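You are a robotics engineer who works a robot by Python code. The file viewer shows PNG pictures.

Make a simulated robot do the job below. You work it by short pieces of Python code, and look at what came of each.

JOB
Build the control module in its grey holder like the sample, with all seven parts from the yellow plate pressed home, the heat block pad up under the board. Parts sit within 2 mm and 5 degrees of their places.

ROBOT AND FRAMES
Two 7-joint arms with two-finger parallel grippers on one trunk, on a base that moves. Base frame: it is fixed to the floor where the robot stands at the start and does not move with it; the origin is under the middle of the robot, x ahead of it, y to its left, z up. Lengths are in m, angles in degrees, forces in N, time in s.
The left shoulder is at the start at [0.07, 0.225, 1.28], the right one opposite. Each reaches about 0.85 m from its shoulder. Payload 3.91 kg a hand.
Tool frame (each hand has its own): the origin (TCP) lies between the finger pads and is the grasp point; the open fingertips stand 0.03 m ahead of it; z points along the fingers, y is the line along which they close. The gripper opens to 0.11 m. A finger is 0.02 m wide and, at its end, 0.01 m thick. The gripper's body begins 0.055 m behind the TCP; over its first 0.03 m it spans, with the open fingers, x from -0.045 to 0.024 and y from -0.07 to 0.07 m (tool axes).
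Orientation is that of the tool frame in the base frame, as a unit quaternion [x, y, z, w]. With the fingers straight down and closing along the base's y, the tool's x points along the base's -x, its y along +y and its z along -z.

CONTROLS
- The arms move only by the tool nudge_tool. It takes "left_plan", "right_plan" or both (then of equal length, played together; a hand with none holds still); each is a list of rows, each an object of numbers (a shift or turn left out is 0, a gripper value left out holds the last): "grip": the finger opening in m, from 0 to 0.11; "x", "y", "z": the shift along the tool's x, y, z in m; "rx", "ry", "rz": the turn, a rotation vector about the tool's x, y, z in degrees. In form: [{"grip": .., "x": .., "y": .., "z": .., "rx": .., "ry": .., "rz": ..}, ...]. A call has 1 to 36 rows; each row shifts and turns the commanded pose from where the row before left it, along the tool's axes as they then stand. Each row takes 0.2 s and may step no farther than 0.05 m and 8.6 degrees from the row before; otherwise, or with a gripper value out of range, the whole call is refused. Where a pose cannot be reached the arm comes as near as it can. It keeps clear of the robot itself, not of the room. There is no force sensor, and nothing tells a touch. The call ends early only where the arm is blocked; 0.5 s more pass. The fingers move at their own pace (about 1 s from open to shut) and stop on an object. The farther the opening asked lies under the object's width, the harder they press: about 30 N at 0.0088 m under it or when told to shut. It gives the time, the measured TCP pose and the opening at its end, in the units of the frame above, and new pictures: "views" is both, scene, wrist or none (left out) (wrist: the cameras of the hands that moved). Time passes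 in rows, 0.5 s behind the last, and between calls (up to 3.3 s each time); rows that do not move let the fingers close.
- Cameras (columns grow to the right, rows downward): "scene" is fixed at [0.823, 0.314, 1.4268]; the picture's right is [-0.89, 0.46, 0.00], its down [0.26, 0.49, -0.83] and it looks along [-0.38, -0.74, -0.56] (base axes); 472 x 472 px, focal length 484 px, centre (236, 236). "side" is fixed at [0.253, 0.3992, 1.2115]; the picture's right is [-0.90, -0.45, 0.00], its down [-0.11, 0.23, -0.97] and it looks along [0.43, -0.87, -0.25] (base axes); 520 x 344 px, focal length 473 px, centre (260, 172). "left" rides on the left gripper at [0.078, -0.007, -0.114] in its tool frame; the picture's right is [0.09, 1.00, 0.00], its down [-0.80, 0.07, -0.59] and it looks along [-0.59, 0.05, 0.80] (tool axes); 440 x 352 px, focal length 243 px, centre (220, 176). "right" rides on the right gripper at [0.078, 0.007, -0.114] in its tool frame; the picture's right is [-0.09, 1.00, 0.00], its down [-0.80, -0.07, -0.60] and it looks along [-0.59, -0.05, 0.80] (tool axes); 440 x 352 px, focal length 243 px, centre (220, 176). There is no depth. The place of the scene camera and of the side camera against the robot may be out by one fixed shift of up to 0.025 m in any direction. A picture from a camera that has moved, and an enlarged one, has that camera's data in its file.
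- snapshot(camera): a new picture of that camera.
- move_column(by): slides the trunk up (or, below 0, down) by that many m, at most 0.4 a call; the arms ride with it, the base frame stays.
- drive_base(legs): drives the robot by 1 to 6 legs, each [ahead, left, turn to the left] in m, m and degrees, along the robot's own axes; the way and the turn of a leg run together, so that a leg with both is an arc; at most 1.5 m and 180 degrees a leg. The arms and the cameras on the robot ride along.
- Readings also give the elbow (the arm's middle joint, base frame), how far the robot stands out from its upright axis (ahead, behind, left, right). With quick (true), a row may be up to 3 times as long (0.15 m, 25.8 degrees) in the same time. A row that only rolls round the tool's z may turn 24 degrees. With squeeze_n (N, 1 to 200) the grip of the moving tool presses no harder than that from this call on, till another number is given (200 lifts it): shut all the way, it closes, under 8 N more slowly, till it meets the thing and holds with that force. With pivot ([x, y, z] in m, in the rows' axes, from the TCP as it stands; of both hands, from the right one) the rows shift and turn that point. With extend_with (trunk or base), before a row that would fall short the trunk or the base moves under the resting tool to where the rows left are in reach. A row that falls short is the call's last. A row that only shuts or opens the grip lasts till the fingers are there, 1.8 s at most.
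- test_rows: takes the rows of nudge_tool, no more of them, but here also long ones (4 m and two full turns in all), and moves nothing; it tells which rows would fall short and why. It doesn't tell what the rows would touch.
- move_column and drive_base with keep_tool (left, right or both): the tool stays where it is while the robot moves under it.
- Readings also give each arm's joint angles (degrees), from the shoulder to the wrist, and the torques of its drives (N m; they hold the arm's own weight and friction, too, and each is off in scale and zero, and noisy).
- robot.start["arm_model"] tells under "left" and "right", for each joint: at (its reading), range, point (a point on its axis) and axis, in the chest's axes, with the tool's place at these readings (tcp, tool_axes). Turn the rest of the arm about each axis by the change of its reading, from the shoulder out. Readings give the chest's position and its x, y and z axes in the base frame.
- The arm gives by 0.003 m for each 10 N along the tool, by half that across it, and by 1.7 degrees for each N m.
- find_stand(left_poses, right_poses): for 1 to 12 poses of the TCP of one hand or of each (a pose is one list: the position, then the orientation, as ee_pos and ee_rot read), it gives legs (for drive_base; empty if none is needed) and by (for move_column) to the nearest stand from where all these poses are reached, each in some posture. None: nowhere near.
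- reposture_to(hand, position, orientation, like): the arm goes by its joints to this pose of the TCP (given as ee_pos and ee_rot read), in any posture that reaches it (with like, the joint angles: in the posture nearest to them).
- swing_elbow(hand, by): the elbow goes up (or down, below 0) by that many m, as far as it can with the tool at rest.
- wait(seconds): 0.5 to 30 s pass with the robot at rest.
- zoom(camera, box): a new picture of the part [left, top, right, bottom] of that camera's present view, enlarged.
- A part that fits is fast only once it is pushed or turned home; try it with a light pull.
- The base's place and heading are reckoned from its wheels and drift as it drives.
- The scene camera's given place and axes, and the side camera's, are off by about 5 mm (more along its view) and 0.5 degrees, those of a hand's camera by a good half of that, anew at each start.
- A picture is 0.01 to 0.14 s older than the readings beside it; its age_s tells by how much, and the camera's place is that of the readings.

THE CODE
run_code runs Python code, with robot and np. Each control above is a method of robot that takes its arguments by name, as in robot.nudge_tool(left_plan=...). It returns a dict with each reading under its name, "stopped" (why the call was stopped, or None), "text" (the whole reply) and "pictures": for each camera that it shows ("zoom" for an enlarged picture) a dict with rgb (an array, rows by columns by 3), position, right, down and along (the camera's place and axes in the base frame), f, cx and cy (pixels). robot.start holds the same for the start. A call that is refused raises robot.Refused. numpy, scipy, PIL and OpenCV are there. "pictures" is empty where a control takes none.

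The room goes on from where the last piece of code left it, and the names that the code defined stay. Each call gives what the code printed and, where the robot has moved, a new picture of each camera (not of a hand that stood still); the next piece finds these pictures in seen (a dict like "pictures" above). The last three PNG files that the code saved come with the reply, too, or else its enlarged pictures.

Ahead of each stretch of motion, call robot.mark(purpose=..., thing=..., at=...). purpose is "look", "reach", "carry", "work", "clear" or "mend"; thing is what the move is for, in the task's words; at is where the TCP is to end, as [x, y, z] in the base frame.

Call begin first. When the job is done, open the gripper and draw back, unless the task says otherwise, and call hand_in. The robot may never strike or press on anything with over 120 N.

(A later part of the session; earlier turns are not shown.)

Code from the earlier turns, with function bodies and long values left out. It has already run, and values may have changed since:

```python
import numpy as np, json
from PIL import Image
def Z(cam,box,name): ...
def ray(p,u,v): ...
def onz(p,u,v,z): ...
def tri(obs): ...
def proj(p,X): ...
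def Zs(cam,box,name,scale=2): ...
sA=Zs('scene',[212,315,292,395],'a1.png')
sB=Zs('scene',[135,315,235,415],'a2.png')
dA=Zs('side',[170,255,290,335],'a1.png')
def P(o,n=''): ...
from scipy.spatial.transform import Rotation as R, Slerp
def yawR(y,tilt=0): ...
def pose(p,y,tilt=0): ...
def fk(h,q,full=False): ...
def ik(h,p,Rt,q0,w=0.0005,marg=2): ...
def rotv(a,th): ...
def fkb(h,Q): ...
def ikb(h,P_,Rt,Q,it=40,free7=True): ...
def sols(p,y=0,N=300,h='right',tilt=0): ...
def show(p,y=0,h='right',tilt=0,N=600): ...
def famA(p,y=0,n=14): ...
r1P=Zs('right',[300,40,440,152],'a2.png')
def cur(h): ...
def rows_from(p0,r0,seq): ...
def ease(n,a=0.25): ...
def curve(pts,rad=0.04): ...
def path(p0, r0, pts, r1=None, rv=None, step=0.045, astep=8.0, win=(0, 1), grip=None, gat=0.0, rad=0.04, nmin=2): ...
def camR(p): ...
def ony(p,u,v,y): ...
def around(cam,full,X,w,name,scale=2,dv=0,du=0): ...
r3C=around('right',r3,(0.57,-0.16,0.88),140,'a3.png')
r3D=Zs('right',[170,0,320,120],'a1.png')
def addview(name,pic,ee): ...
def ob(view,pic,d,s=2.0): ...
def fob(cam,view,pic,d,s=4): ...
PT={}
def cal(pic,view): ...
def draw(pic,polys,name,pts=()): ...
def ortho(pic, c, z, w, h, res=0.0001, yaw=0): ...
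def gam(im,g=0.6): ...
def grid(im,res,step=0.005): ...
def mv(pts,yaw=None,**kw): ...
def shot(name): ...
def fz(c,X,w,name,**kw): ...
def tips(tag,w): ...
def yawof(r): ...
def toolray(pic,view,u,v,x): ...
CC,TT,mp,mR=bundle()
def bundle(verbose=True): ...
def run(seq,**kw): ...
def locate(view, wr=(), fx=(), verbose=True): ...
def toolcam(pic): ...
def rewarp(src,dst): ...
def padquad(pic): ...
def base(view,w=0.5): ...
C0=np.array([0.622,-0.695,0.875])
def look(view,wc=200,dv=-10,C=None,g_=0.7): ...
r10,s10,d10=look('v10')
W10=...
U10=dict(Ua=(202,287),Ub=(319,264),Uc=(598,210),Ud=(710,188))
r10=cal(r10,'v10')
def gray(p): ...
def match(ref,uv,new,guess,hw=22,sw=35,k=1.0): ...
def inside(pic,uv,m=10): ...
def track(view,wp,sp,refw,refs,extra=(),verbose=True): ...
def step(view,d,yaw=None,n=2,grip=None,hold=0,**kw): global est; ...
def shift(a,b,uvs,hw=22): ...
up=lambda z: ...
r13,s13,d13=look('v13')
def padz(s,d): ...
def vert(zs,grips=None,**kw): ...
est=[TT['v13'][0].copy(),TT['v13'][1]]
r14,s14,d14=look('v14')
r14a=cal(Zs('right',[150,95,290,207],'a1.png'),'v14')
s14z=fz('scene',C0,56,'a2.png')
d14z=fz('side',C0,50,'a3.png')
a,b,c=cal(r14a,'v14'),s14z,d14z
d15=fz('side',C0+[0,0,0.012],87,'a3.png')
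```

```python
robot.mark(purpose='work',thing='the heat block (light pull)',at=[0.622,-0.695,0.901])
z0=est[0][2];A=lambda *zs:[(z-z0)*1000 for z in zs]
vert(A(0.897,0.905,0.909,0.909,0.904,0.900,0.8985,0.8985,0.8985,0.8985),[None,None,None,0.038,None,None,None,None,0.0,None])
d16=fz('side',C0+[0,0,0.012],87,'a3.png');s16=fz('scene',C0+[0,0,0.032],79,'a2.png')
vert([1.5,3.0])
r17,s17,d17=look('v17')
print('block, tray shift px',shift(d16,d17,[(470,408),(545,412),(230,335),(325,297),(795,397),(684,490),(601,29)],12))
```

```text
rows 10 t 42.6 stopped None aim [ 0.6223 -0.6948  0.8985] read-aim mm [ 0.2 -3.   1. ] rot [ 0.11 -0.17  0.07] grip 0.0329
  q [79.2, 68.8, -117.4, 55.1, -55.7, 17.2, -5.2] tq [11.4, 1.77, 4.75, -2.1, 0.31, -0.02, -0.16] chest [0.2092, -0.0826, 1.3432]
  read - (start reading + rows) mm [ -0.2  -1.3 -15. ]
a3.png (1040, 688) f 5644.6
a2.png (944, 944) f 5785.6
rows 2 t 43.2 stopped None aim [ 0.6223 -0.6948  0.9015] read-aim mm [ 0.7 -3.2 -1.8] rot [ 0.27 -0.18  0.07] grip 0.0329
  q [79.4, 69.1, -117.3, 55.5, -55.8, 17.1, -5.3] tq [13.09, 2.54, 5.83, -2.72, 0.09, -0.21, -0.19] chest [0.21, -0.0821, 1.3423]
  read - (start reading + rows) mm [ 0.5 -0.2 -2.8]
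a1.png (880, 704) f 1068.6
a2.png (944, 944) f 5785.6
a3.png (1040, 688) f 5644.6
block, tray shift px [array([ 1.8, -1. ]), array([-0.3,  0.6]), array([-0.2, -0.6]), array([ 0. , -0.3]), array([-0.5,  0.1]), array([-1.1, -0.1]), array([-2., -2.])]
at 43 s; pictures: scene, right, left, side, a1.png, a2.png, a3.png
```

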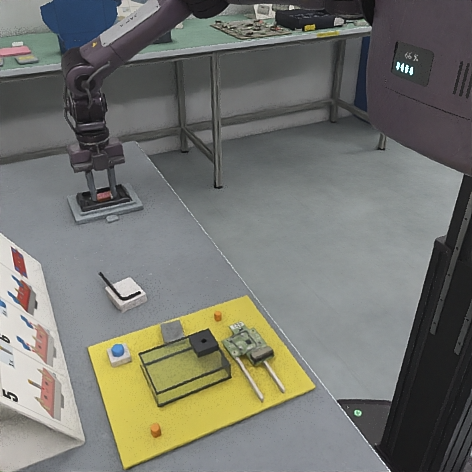

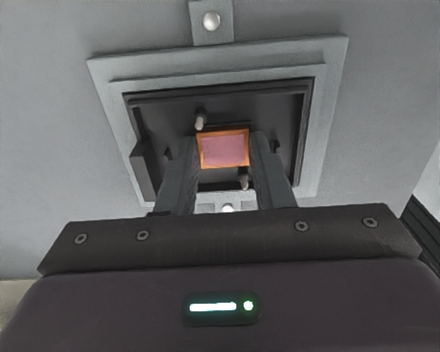

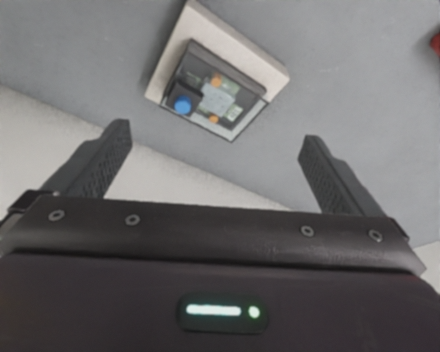

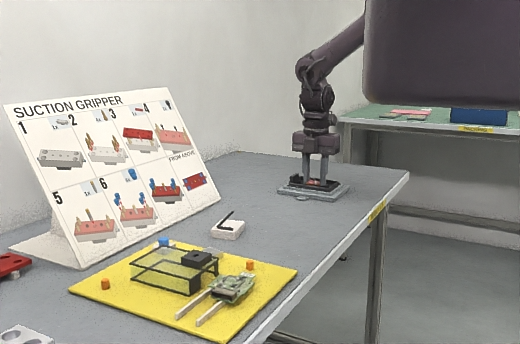

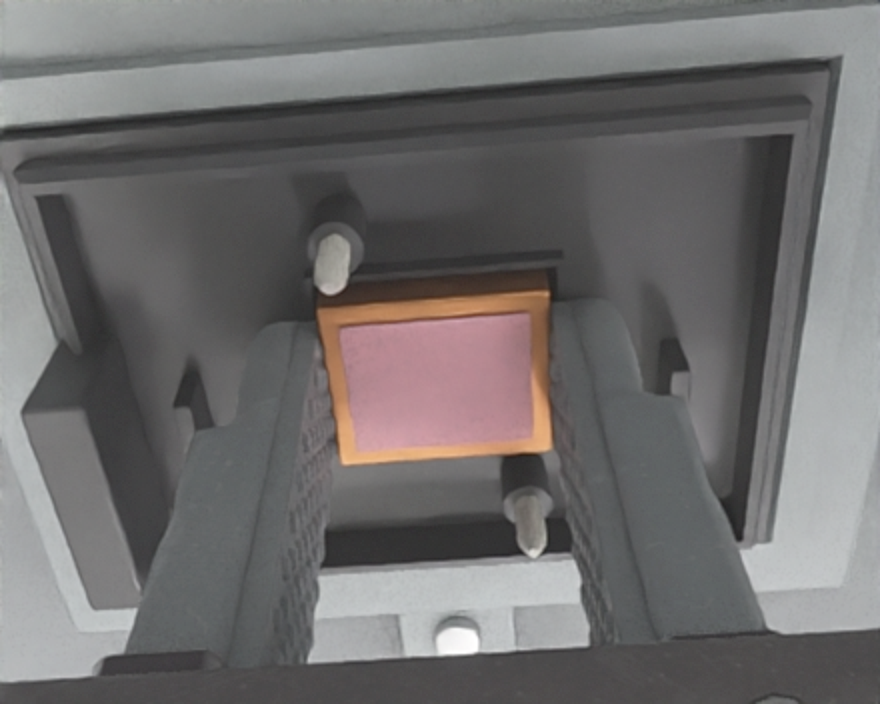

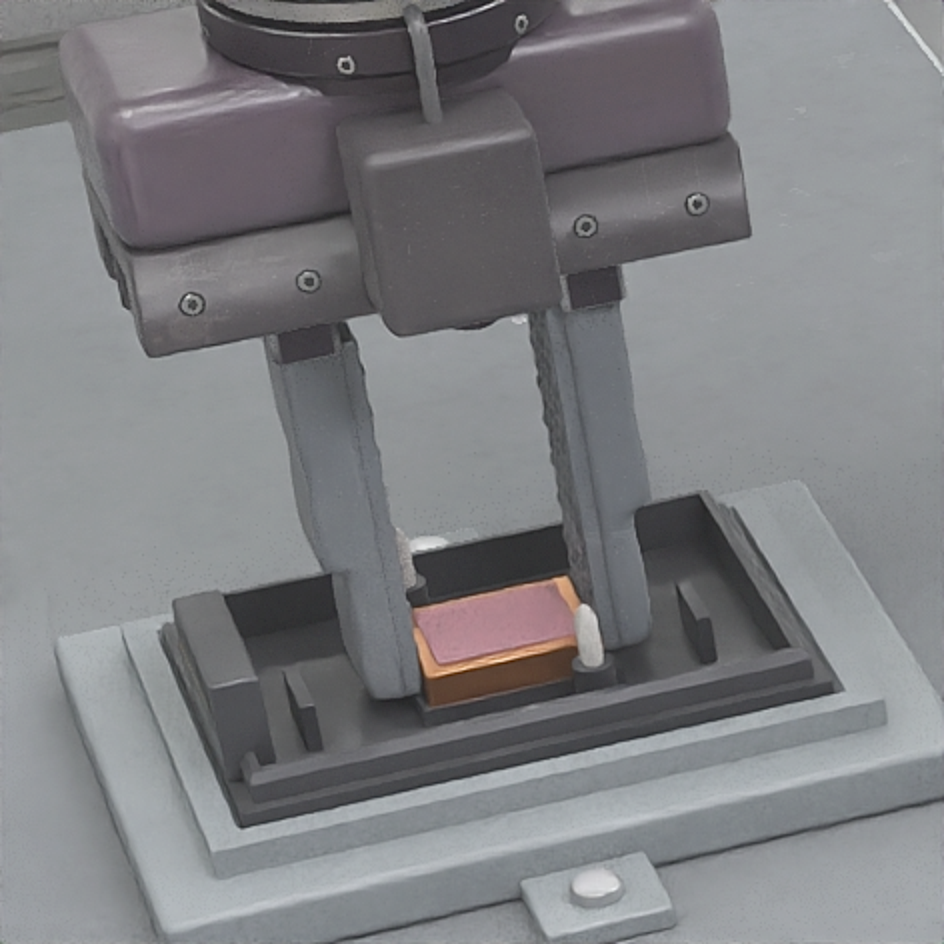

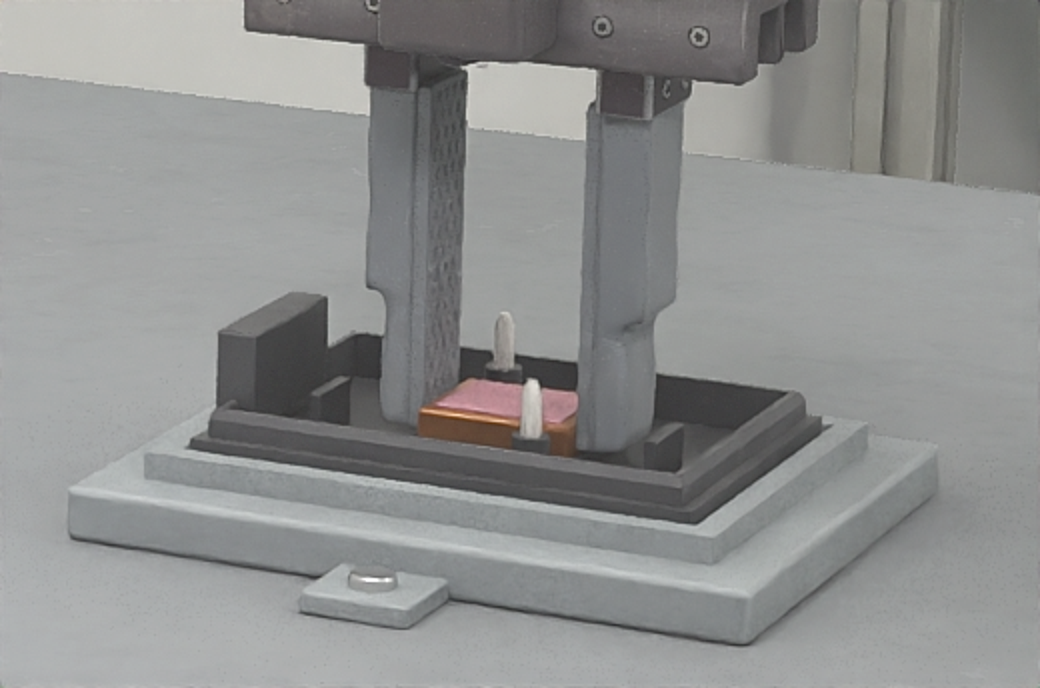

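```python
vert([1.5,3.0])
r18,s18,d18=look('v18')
print('block, tray shift px',shift(d17,d18,[(470,408),(430,412),(230,335),(325,297),(795,397),(684,490),(601,27)],12))
d18z=fz('side',C0,50,'a1.png');Image.fromarray(gam(d18z['rgb'],0.55)).save('a1.png')
```

```text
rows 2 t 44.1 stopped None aim [ 0.6223 -0.6948  0.9045] read-aim mm [ 1.1 -2.5 -0.8] rot [ 0.19 -0.26  0.07] grip 0.0329
  q [80.0, 69.4, -117.2, 55.8, -56.4, 16.8, -5.5] tq [12.82, 1.85, 5.89, -2.54, -0.16, -0.09, -0.16] chest [0.2098, -0.082, 1.3424]
  read - (start reading + rows) mm [0.4 0.7 1. ]
a1.png (880, 704) f 1068.6
a2.png (944, 944) f 5785.6
a3.png (1040, 688) f 5644.6
block, tray shift px [array([nan, nan]), array([10.7, -0.7]), array([ 0.4, -0.2]), array([ 0.1, -0.3]), array([ 0.4, -0.6]), array([ 0. , -0.4]), array([-0.3,  5.8])]
a1.png (1040, 688) f 9822.6
at 44 s; pictures: scene, right, side, a2.png, a3.png, a1.png
```

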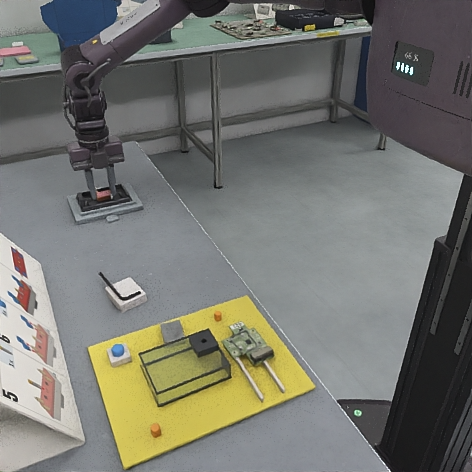

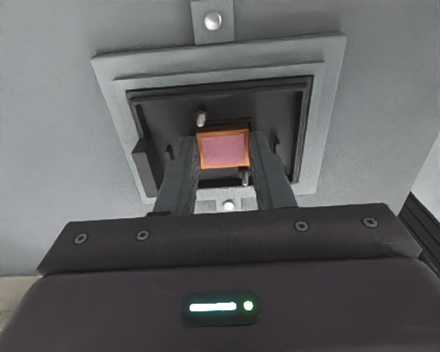

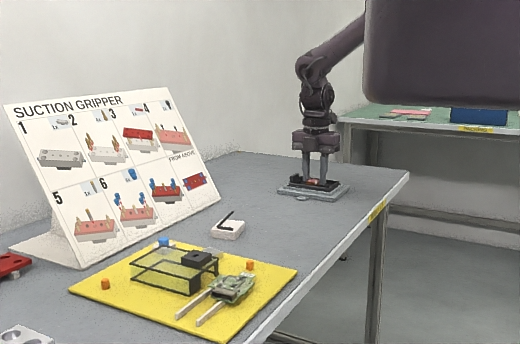

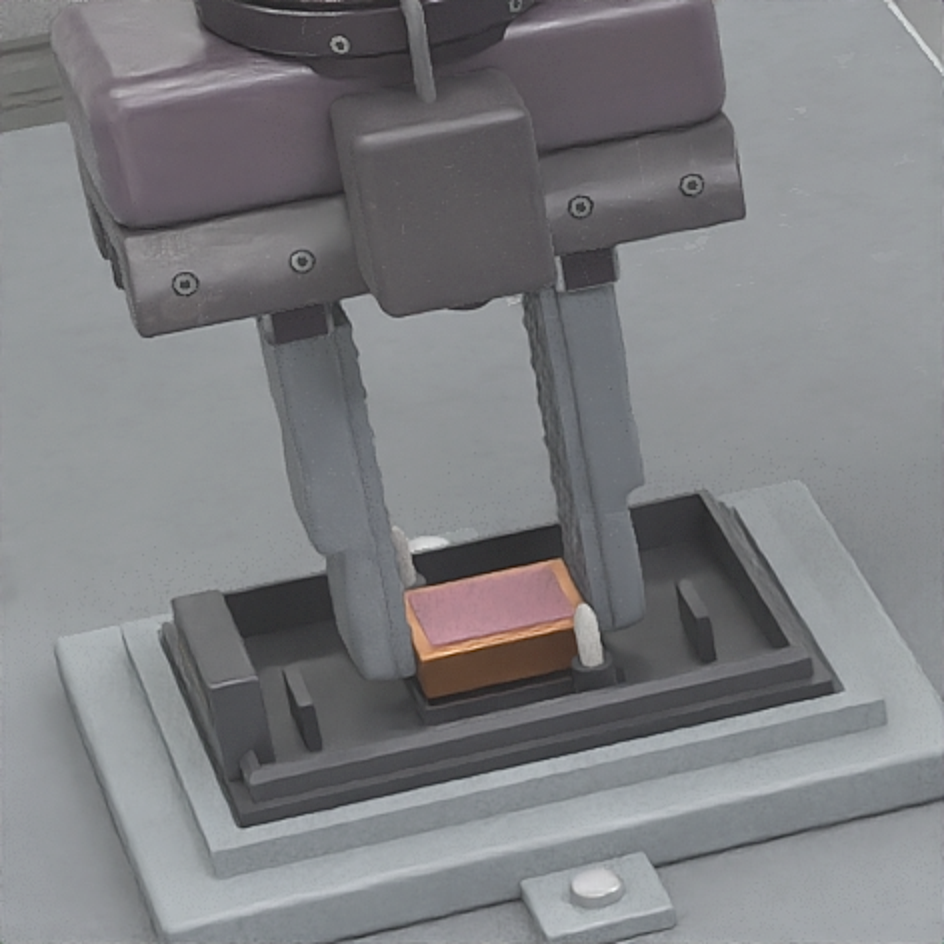

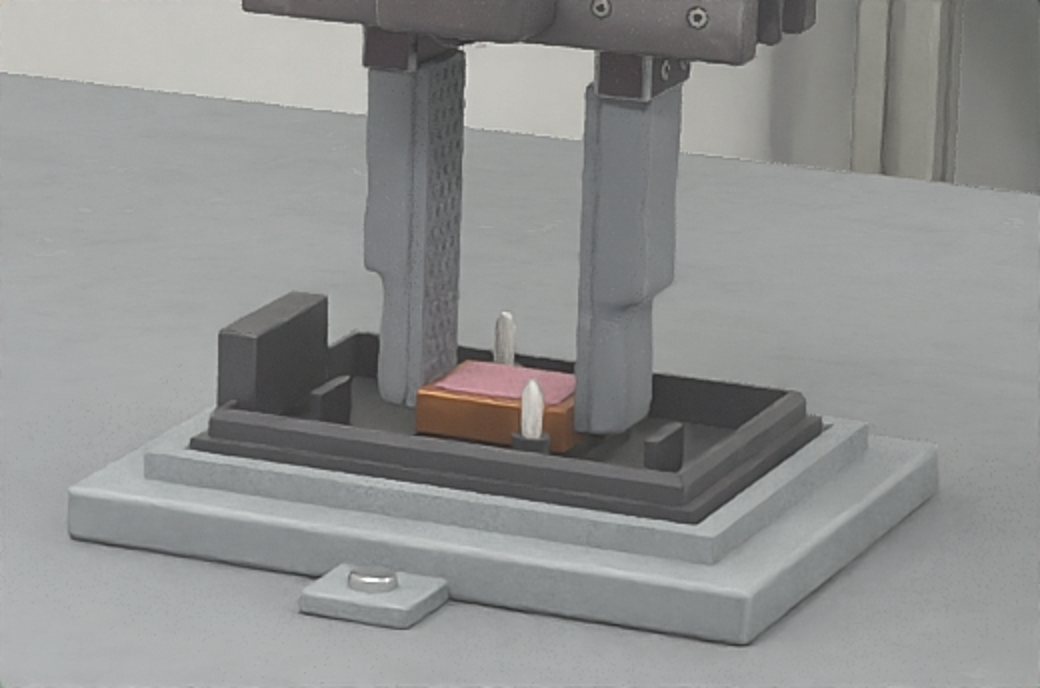

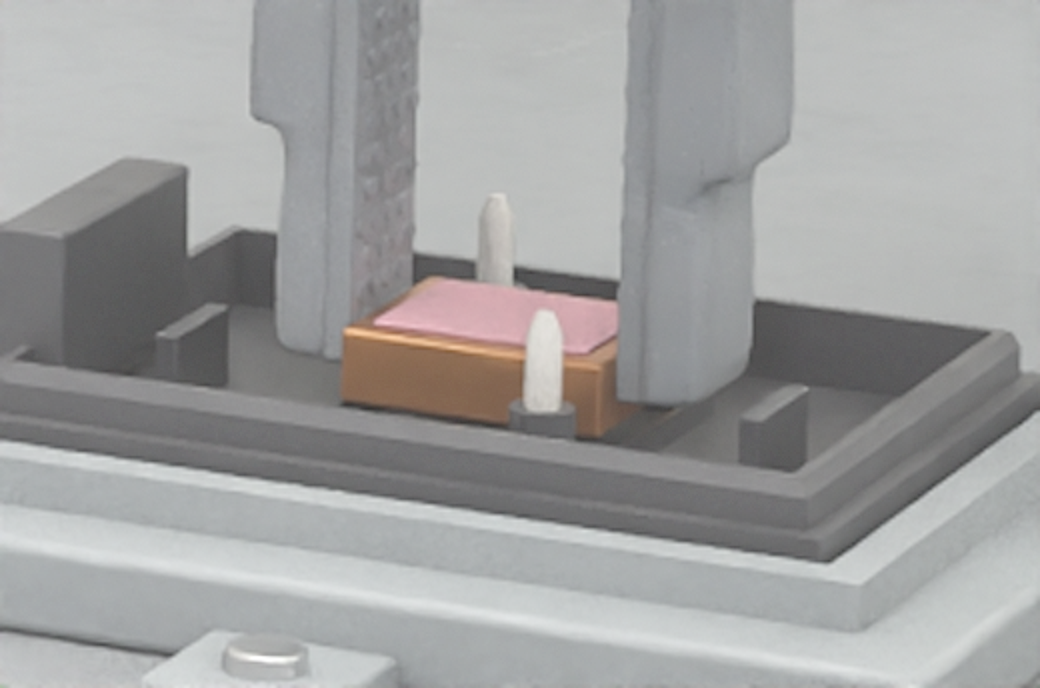

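```python
for n in ('Qpm','Qmm','Qpp','Qmp','Kmm','Kpm','Kpp','postF','postN','seatF','seatN'): PT[n]=PT[n]+np.array([0.0004,0,0])
p17,_=track('v17',r17,s17,(r10,W10),(s10,U10))
p,r=track('v18',r18,s18,(r10,W10),(s10,U10))
print('moved',(p-p17)*1000,'block in hand',padquad(r17),padquad(r18))
print('offset to the seat, mm',(p17-p)*1000, 'est',est[0])
```

```text
['Imm', 'Imp', 'Qpm', 'Qmm', 'Qpp', 'Kmm', 'postF', 'postN', 'scrN'] ['Ua', 'Ub', 'Uc', 'Ud']
v17 TCP [ 0.6224 -0.6953  0.8989] yaw 87.67 z [-0.0008  0.0062 -1.    ] res [ 0.6 -1.1 -0.2 -0.1 -0.5 -0.3 -0.6 -1.1  0.1 -0.1  0.1  0.  -0.1  0.2  0.7  2.6  0.1  2.1 -0.  -0.5  0.2 -0.2  0.  -0.3 -0.2 -0.   0.4  1.1 -0.4  0.1  0.8
 -0.2] sd mm [0.11 0.16 0.18]
['Imm', 'Imp', 'Qpm', 'Qmm', 'Qpp', 'Kmm', 'postF', 'postN', 'scrN'] ['Ua', 'Ub', 'Uc', 'Ud']
v18 TCP [ 0.6229 -0.6953  0.903 ] yaw 87.61 z [ 0.0008  0.0049 -1.    ] res [ 0.4 -1.4 -0.3 -0.2 -0.3 -0.3 -0.6 -0.9  0.5  0.   0.3  0.2 -0.1  0.4  0.7  2.5 -0.3  0.8 -0.1 -0.5  0.5 -0.1 -0.1 -0.1 -0.3 -0.  -0.2  0.8 -0.3 -0.1  0.5
 -0.1] sd mm [0.11 0.16 0.19]
moved [0.5387 0.0476 4.0375] block in hand (array([  29.8023, -210.0566]), np.float64(271.6286264099695)) (array([  29.5145, -209.9427]), np.float64(271.6286264099695))
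offset to the seat, mm [-0.5387 -0.0476 -4.0375] est [ 0.6223 -0.6948  0.9045]
at 44 s; pictures: none, as the robot has not moved
```

```python
robot.mark(purpose='work',thing='the heat block (press home again)',at=[0.622,-0.695,0.904])
est=[TT['v18'][0].copy(),TT['v18'][1]]
xy=est[0][:2]+[-0.0005,0];r0=est[1]
Q=lambda z,g=None:(np.r_[xy,z],r0,g)
run([Q(0.9012),Q(0.8992),Q(0.8978),Q(0.8978,0.040),Q(0.904),Q(0.909),Q(0.910,0.0),Q(0.910,0.0),Q(0.906),Q(0.902),Q(0.897),Q(0.892),Q(0.887),Q(0.883),Q(0.883)])
r19,s19,d19=look('v19')
print('block shift px',shift(d15,d19,[(425,412),(612,402),(566,424),(230,335),(795,397)],12))
```

```text
rows 15 t 48.5 stopped None aim [ 0.6224 -0.6953  0.883 ] read-aim mm [-1.5 -2.7 21. ] rot [-0.37 -0.36  0.12] grip 0.0
  q [78.3, 67.9, -116.6, 53.0, -55.9, 17.9, -6.0] tq [-1.57, -4.77, -1.13, 3.36, 1.23, 0.62, -0.03] chest [0.203, -0.0737, 1.344]
  read - (start reading + rows) mm [-2.  -0.7 20.3]
a1.png (880, 704) f 1068.6
a2.png (944, 944) f 5785.6
a3.png (1040, 688) f 5644.6
block shift px [array([-0.9,  0.1]), array([-0.8,  0.3]), array([1.3, 0.4]), array([0.4, 0.1]), array([0., 0.])]
at 49 s; pictures: scene, right, left, side, a1.png, a2.png, a3.png
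```

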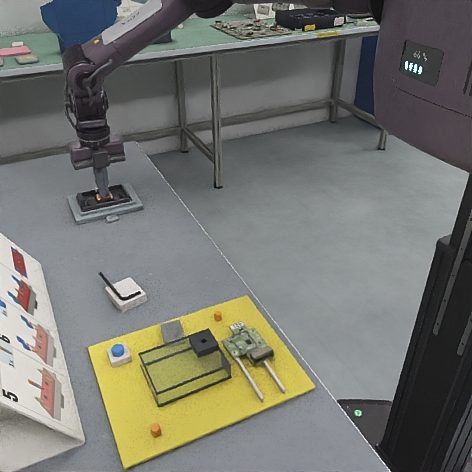

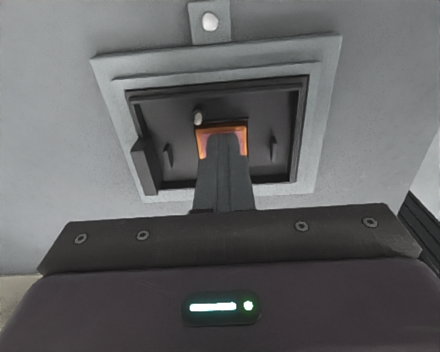

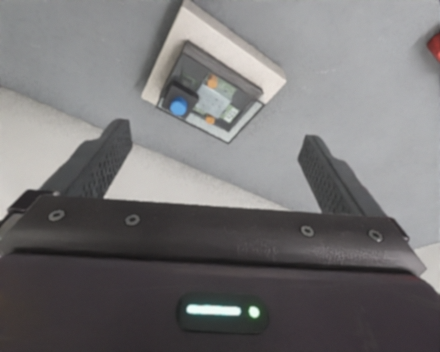

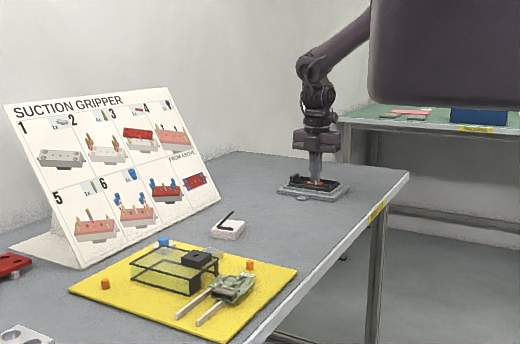

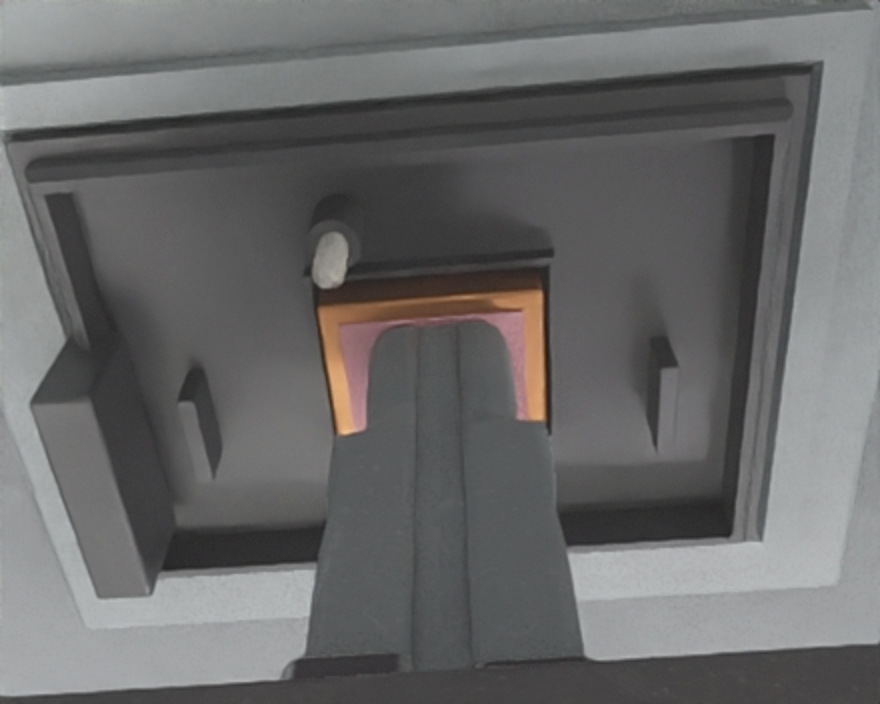

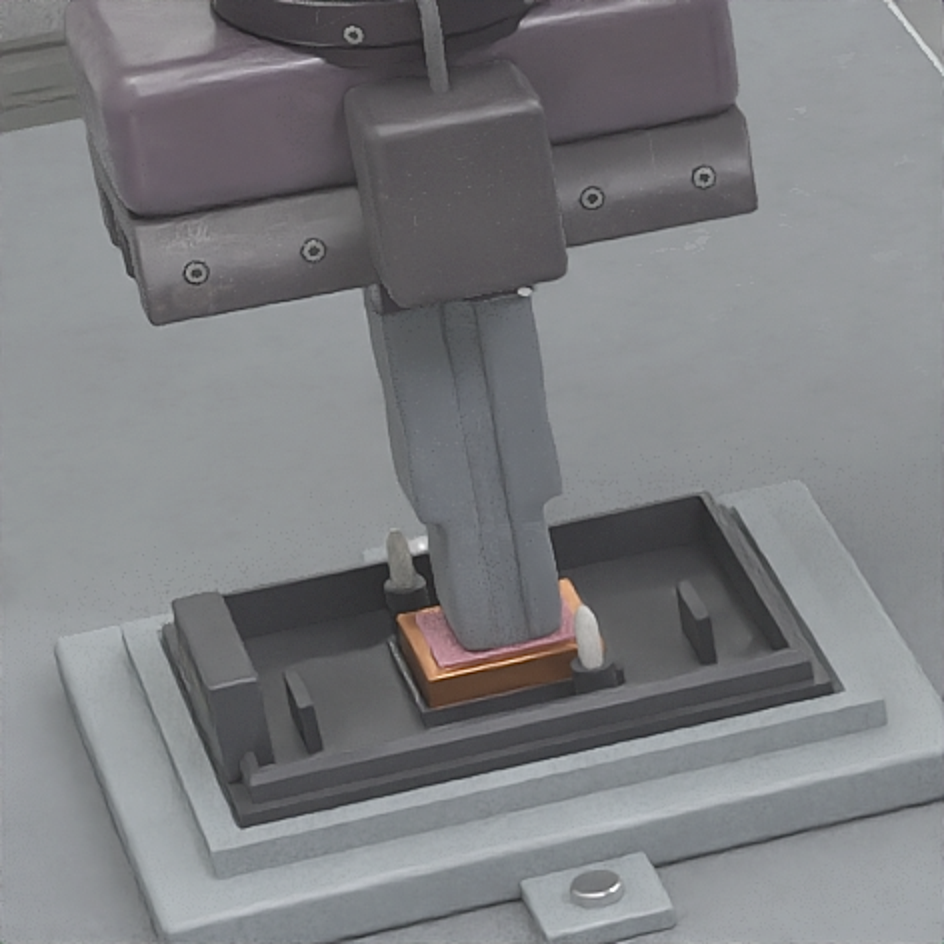

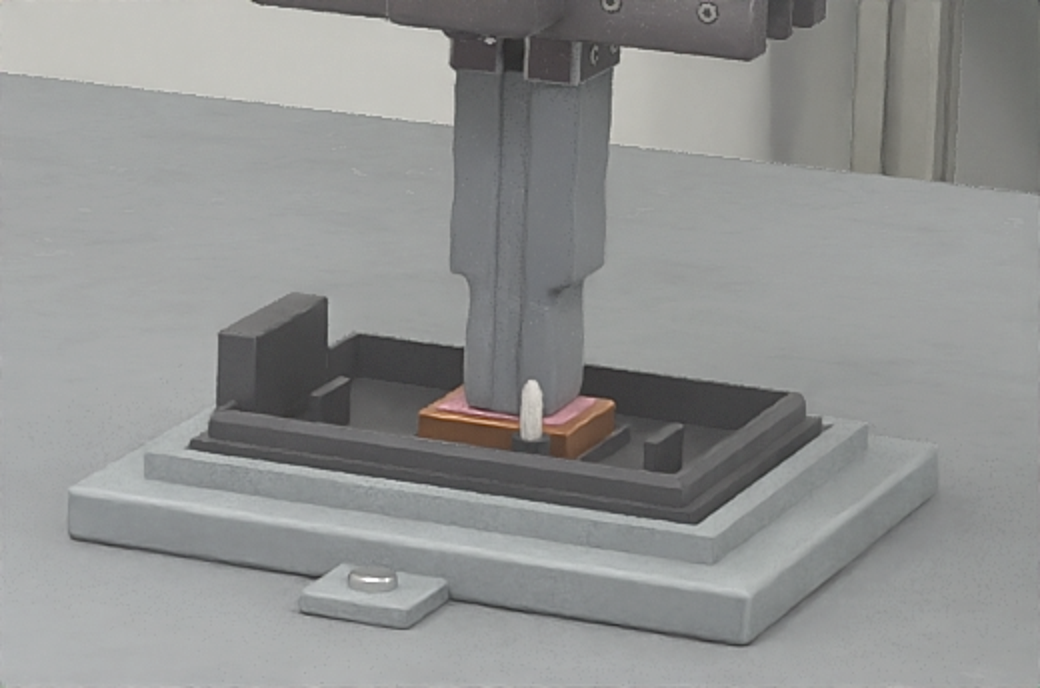

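```python
robot.mark(purpose='work',thing='the heat block (light pull)',at=[0.622,-0.695,0.901])
xy=xy+[0.0007,0.0004]
run([Q(0.893),Q(0.903),Q(0.909),Q(0.909,0.038),Q(0.905),Q(0.901),Q(0.8992)])
r20,s20,d20=look('v20')
p,r=track('v20',r20,s20,(r10,W10),(s10,U10))
r20=cal(r20,'v20');r20z=cal(Zs('right',[180,105,265,173],'a1.png'),'v20');Image.fromarray(gam(r20z['rgb'],0.55)).save('a1.png')
c_=padquad(r20z)[0]/1943;Xb=onz(r20z,c_[0]*r20z['f']+r20z['cx'],c_[1]*r20z['f']+r20z['cy'],0.8741);print(Xb,r.inv().apply(Xb-p))
```

```text
rows 7 t 50.8 stopped None aim [ 0.6231 -0.6949  0.8992] read-aim mm [-1.2 -2.5  1.3] rot [ 0.2  -0.29  0.12] grip 0.0383
  q [78.3, 69.4, -115.6, 55.3, -56.0, 16.6, -5.8] tq [11.61, 2.2, 5.57, -2.75, 0.04, -0.19, -0.14] chest [0.2103, -0.0821, 1.3429]
  read - (start reading + rows) mm [  0.4   0.1 -19.7]
a1.png (880, 704) f 1068.6
a2.png (944, 944) f 5785.6
a3.png (1040, 688) f 5644.6
['Imm', 'Qpm', 'Qmm', 'Qpp', 'Kmm', 'postF', 'postN'] ['Ua', 'Ub', 'Uc', 'Ud']
v20 TCP [ 0.6222 -0.696   0.899 ] yaw 87.64 z [ 0.0038  0.0042 -1.    ] res [ 0.3 -1.1 -0.1 -0.7 -0.1 -0.8  1.   0.8  0.5  0.2 -0.   0.3  0.6  2.8  0.2 -0.4  0.8  0.   0.3 -0.2 -0.2 -0.3 -0.   0.7 -0.6  0.   1.7 -0.2] sd mm [0.12 0.17 0.18]
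a1.png (880, 704) f 2514.4
[ 0.6224 -0.6956  0.8741] [-0.0004 -0.0001  0.0249]
at 51 s; pictures: scene, right, left, side, a2.png, a3.png, a1.png
```

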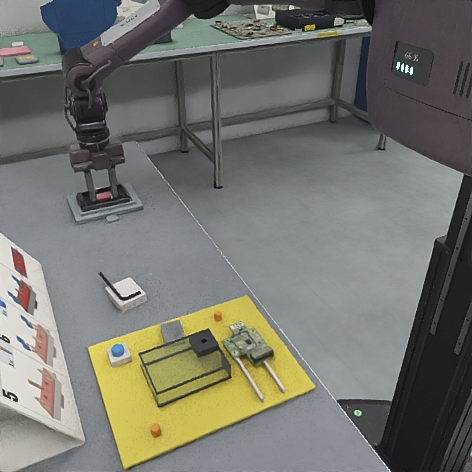

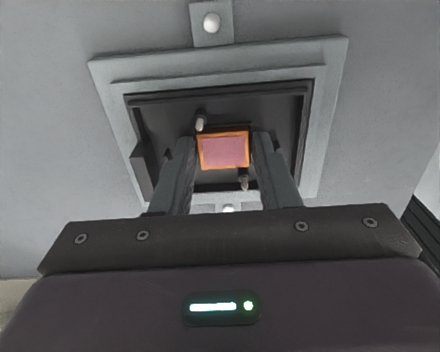

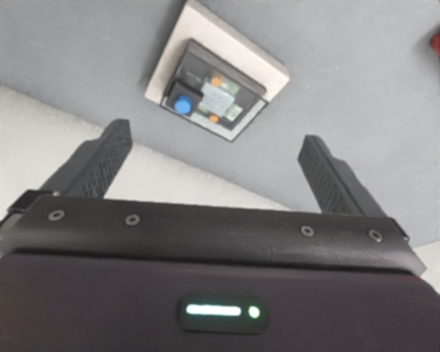

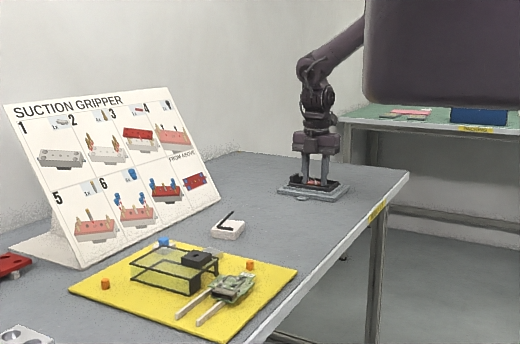

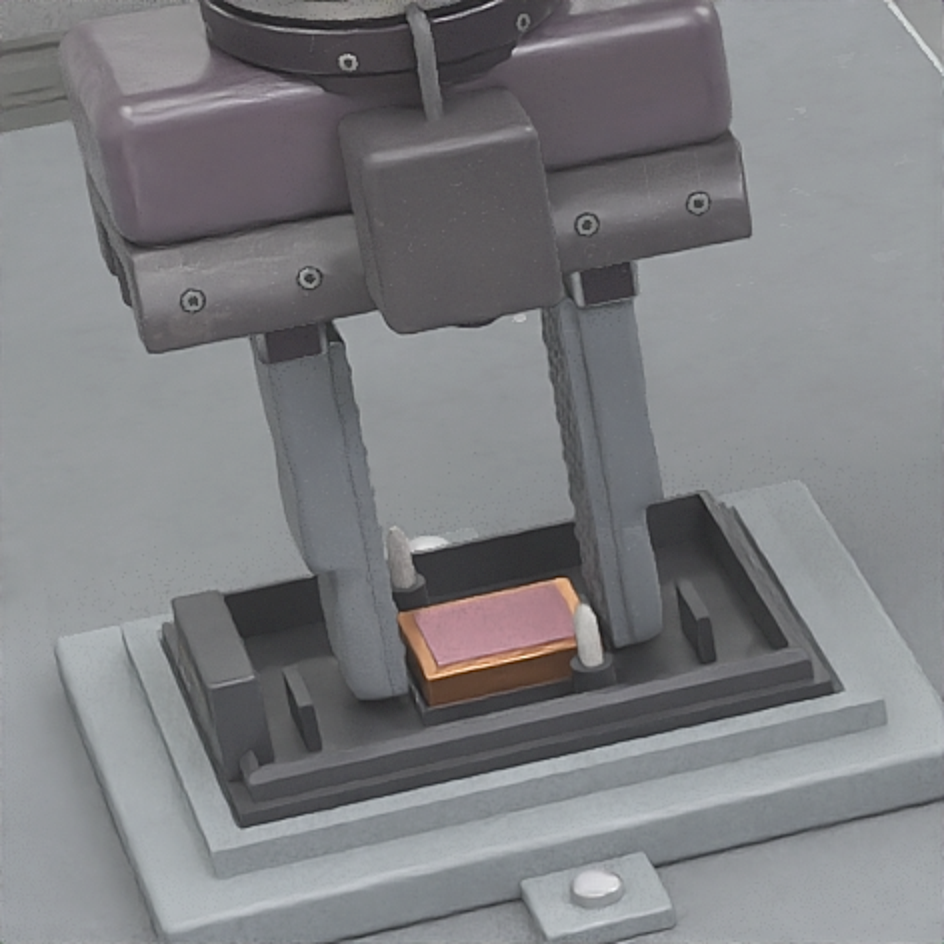

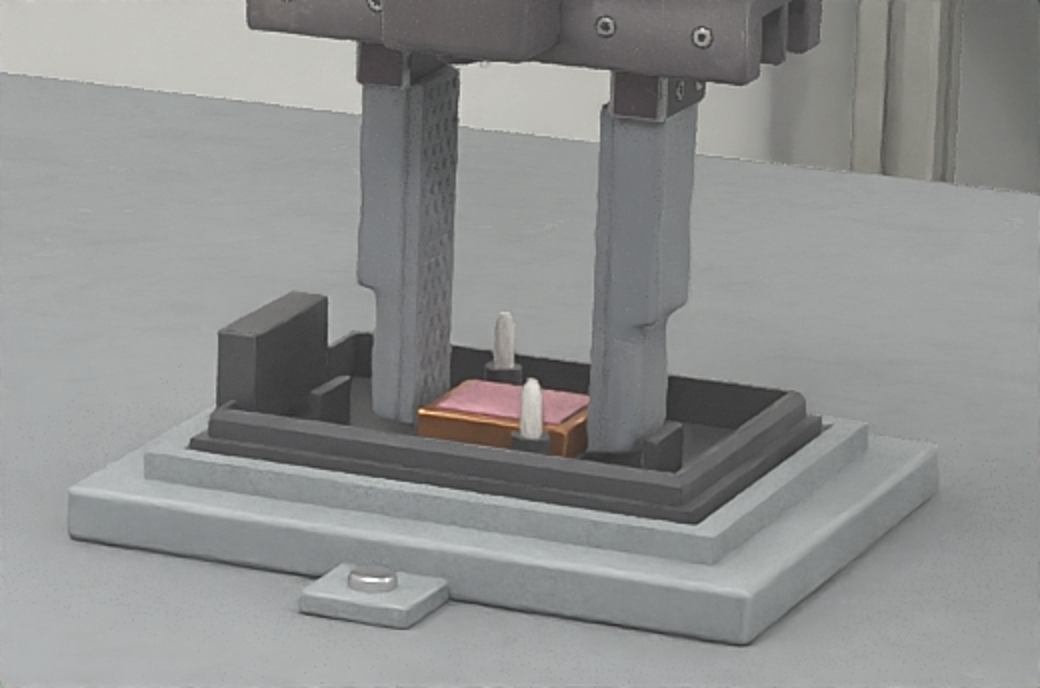

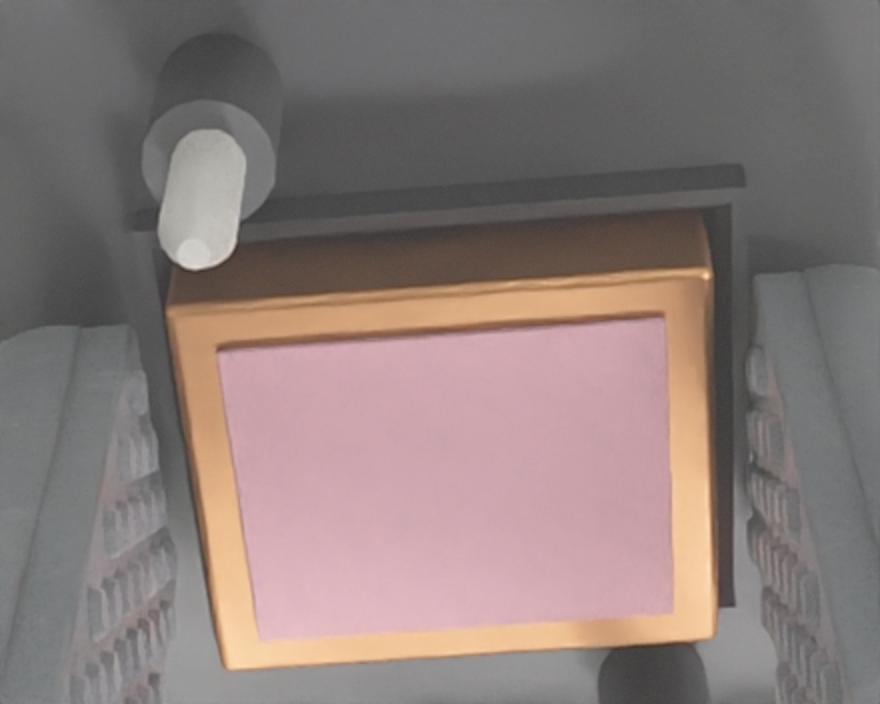

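```python
run([Q(0.8992,0.0),Q(0.8992),Q(0.9005),Q(0.9019)],squeeze=3)
r21,s21,d21=look('v21')
p21,r=track('v21',r21,s21,(r10,W10),(s10,U10));print('hand moved',(p21-p)*1000)
print('block, tray shift px',shift(s20,s21,[(430,673),(445,663),(562,585)],12),shift(d20,d21,[(230,335),(325,297),(795,397),(684,490)],12))
r21z=cal(Zs('right',[180,105,265,173],'a1.png'),'v21');Image.fromarray(gam(r21z['rgb'],0.55)).save('a1.png');print(padquad(r20z),padquad(r21z))
```

```text
rows 4 t 52.6 stopped None aim [ 0.6231 -0.6949  0.9019] read-aim mm [ 0.8 -3.3  1. ] rot [ 0.2  -0.13  0.2 ] grip 0.0339
  q [78.7, 69.4, -115.6, 55.3, -56.7, 16.7, -6.0] tq [12.75, 2.84, 6.05, -3.03, -0.17, 0.02, -0.17] chest [0.2103, -0.0821, 1.3429]
  read - (start reading + rows) mm [ 2.  -0.8 -0.3]
a1.png (880, 704) f 1068.6
a2.png (944, 944) f 5785.6
a3.png (1040, 688) f 5644.6
['Imm', 'Imp', 'Qpm', 'Qmm', 'Qpp', 'Kmm', 'postF', 'postN', 'scrN'] ['Ua', 'Ub', 'Uc', 'Ud']
v21 TCP [ 0.623  -0.6959  0.9016] yaw 87.57 z [ 0.0021  0.0082 -1.    ] res [ 0.4 -0.3 -0.2  0.4 -0.5 -0.5 -0.8 -1.1  0.4 -0.1 -0.2 -0.4 -0.2 -0.1  0.9  2.3  0.   1.5 -0.1 -0.6  0.1 -0.2 -0.2 -0.  -0.2  0.  -0.1  1.  -0.1  0.3  0.5
 -0.3] sd mm [0.11 0.15 0.19]
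hand moved [0.7873 0.1045 2.5489]
block, tray shift px [array([ -4.4, -10.8]), array([ -5.7, -10.2]), array([ -5.5, -10.1])] [array([-1.9,  0.9]), array([-1.9,  0.7]), array([-1.4,  0.7]), array([-1.2,  0.9])]
a1.png (880, 704) f 2514.4
(array([  30.5611, -198.9229]), np.float64(273.9272466254624)) (array([  30.7606, -198.9398]), np.float64(273.7342552423984))
at 53 s; pictures: scene, right, side, a2.png, a3.png, a1.png
```

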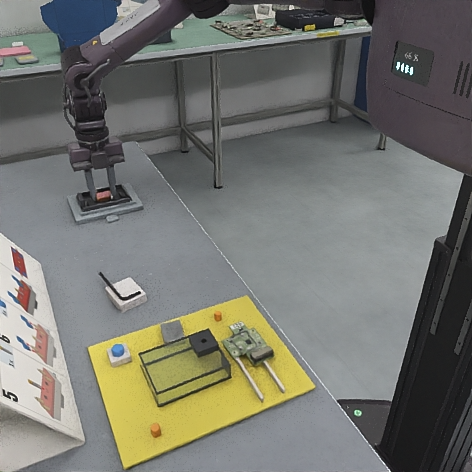

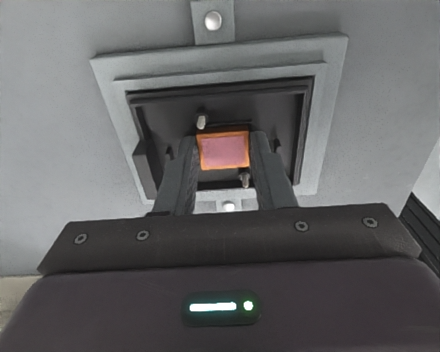

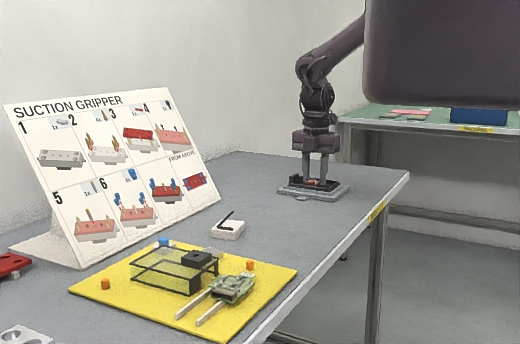

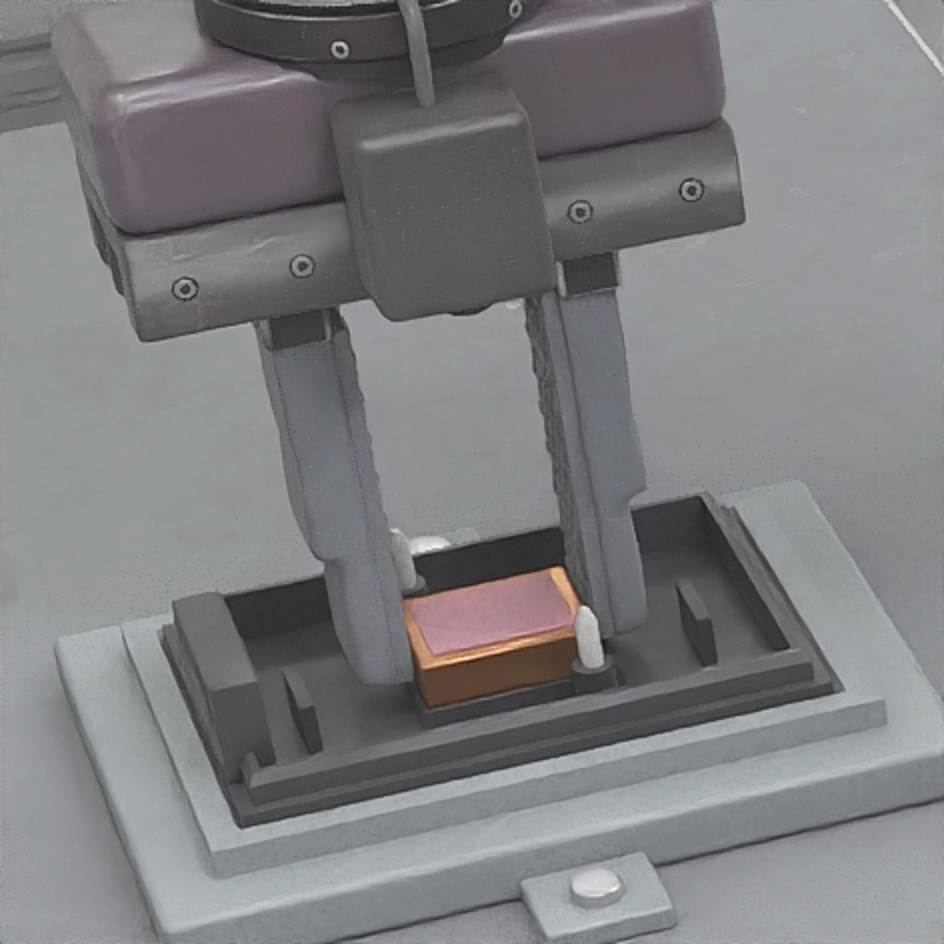

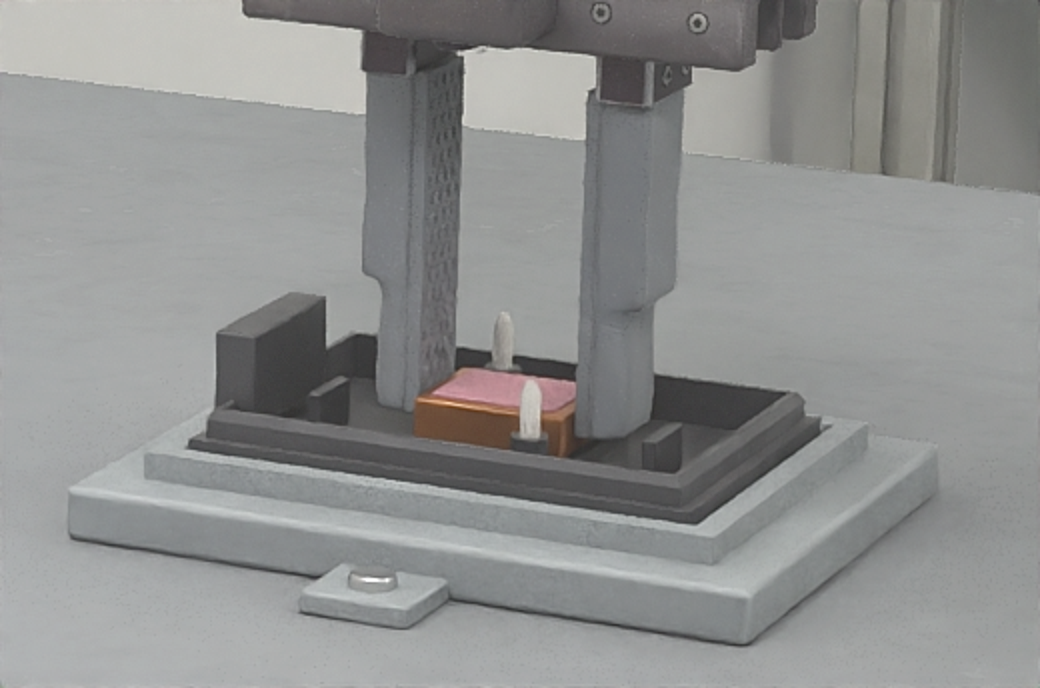

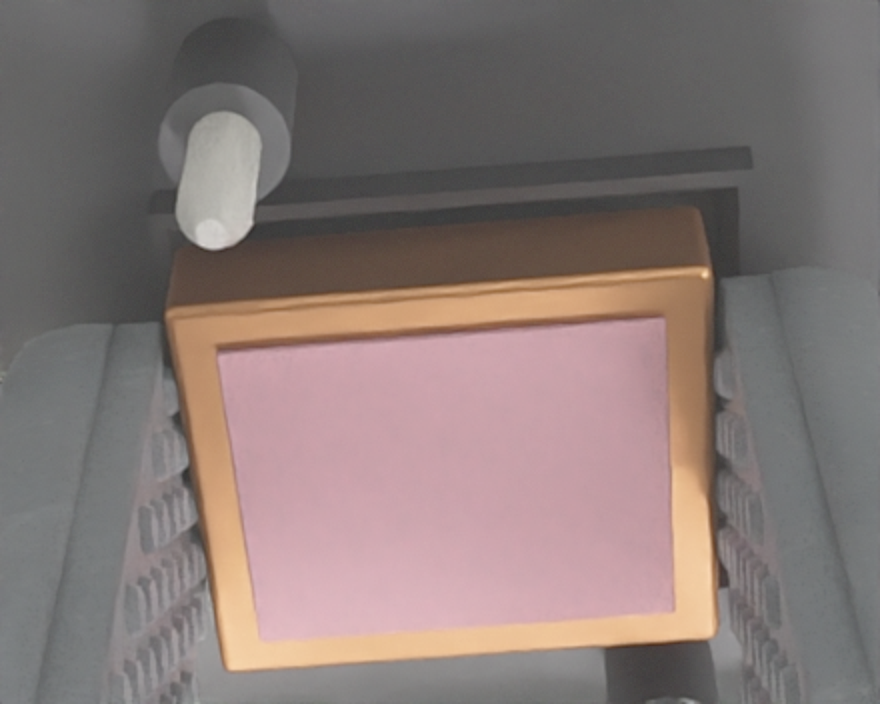

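```python
a,b,c=cal(r3C,'v3'),cal(sA,'scene'),cal(dA,'side')
h1,h2=PT['h1'],PT['h2'];print(h1,h2,np.linalg.norm(h2-h1),np.linalg.norm(PT['seatF']-PT['seatN']))
byaw=90+0.9;bc=0.5*(h1+h2);Rb=R.from_euler('z',byaw,degrees=True)
inb=lambda X:np.round(Rb.inv().apply(X-bc)*1000,1)
for n in ('h1','h2','tabA','tabB','bA','bB','bC','c1','c2','c3'): print(n,inb(PT[n]))
for n,o in dict(frA=[(a,419,321),(b,212,251),(c,506,171)],frB=[(a,617,276),(b,401,177),(c,655,198)],frC=[(a,582,513),(b,551,371)],frD=[(a,405,554),(b,353,446),(c,396,270)],
  conA=[(a,456,676),(b,500,533),(c,360,318)],conB=[(a,648,636),(b,728,428),(c,541,360)],conC=[(a,659,570),(b,679,360),(c,579,320)],conD=[(a,460,612),(b,451,459)]).items():
    X,e=tri(o);print(n,inb(X),np.round(np.array(e)*1000,1));PT[n]=X
Image.fromarray(grid(ortho(a,bc,bc[2],0.1,0.07,0.0001,byaw),0.0001)).save('a1.png')
L=np.array([PT[n] for n in ('l11','l13','l21','l23','l31','l33','l41','l43')]);print('lid',L.mean(0),L)
b=cal(sB,'scene');a=cal(r1P,'v1');a3=cal(r3D,'v3')
for o in ([(b,238,82),(a,684,270)],[(b,422,45),(a,756,139)],[(b,276,258),(a,832,290),(a3,581,229)],[(b,470,225),(a3,771,223)]): P(o,'lid corner')
print(PT['cvC'],PT['cvD'],PT['bossC'],PT['bossB'],PT['cap1'])
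```

```text
[ 0.533  -0.1627  0.8678] [ 0.5792 -0.1366  0.8677] 0.05306509826778141 0.052860947532645836
h1 [-12.7  23.3   0. ]
h2 [ 12.7 -23.3  -0. ]
tabA [-41.5  19.9  -0.2]
tabB [-41.7  -4.   -0.5]
bA [-19.8  29.3  -0.2]
bB [-20.3 -29.3  -0.4]
bC [ 19.6 -29.1  -0.3]
c1 [-12.3   3.9   4.4]
c2 [  9.4 -11.8   4.1]
c3 [17.3 -2.   4.2]
frA [-18.3 -15.2   2.6] [0.8 1.  0.2]
frB [-17.9  13.8   3.5] [0.2 0.3 0.5]
frC [20.8 14.   2.7] [0.3 0.3]
frD [ 20.4 -15.    2.8] [0.3 0.7 0.6]
conA [44.3 -7.3  7.4] [0.9 0.6 0.4]
conB [44.4 25.7  7.9] [0.4 0.4 0.3]
conC [32.  25.7  8.4] [0.2 0.2 0.1]
conD [31.5 -7.4  8.1] [0.1 0.1]
lid [ 0.6439 -0.2235  0.8694] [[ 0.6495 -0.2379  0.8694]
 [ 0.633  -0.2343  0.8694]
 [ 0.6512 -0.2293  0.8694]
 [ 0.6348 -0.2258  0.8694]
 [ 0.6529 -0.2211  0.8694]
 [ 0.6365 -0.2176  0.8693]
 [ 0.6547 -0.2126  0.8694]
 [ 0.6383 -0.2092  0.8695]]
lid corner [ 0.6552 -0.2473  0.8689] [0.1 0.1]
lid corner [ 0.6238 -0.2408  0.8685] [0.5 0.5]
lid corner [ 0.664  -0.2061  0.8693] [0.4 0.2 0.2]
lid corner [ 0.6327 -0.1994  0.8676] [0.5 0.5]
[ 0.5986 -0.1853  0.8857] [ 0.6007 -0.1067  0.8861] [ 0.603  -0.1713  0.8974] [ 0.6037 -0.1378  0.8974] [ 0.7276 -0.0731  0.8707]
at 53 s; pictures: a1.png
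```

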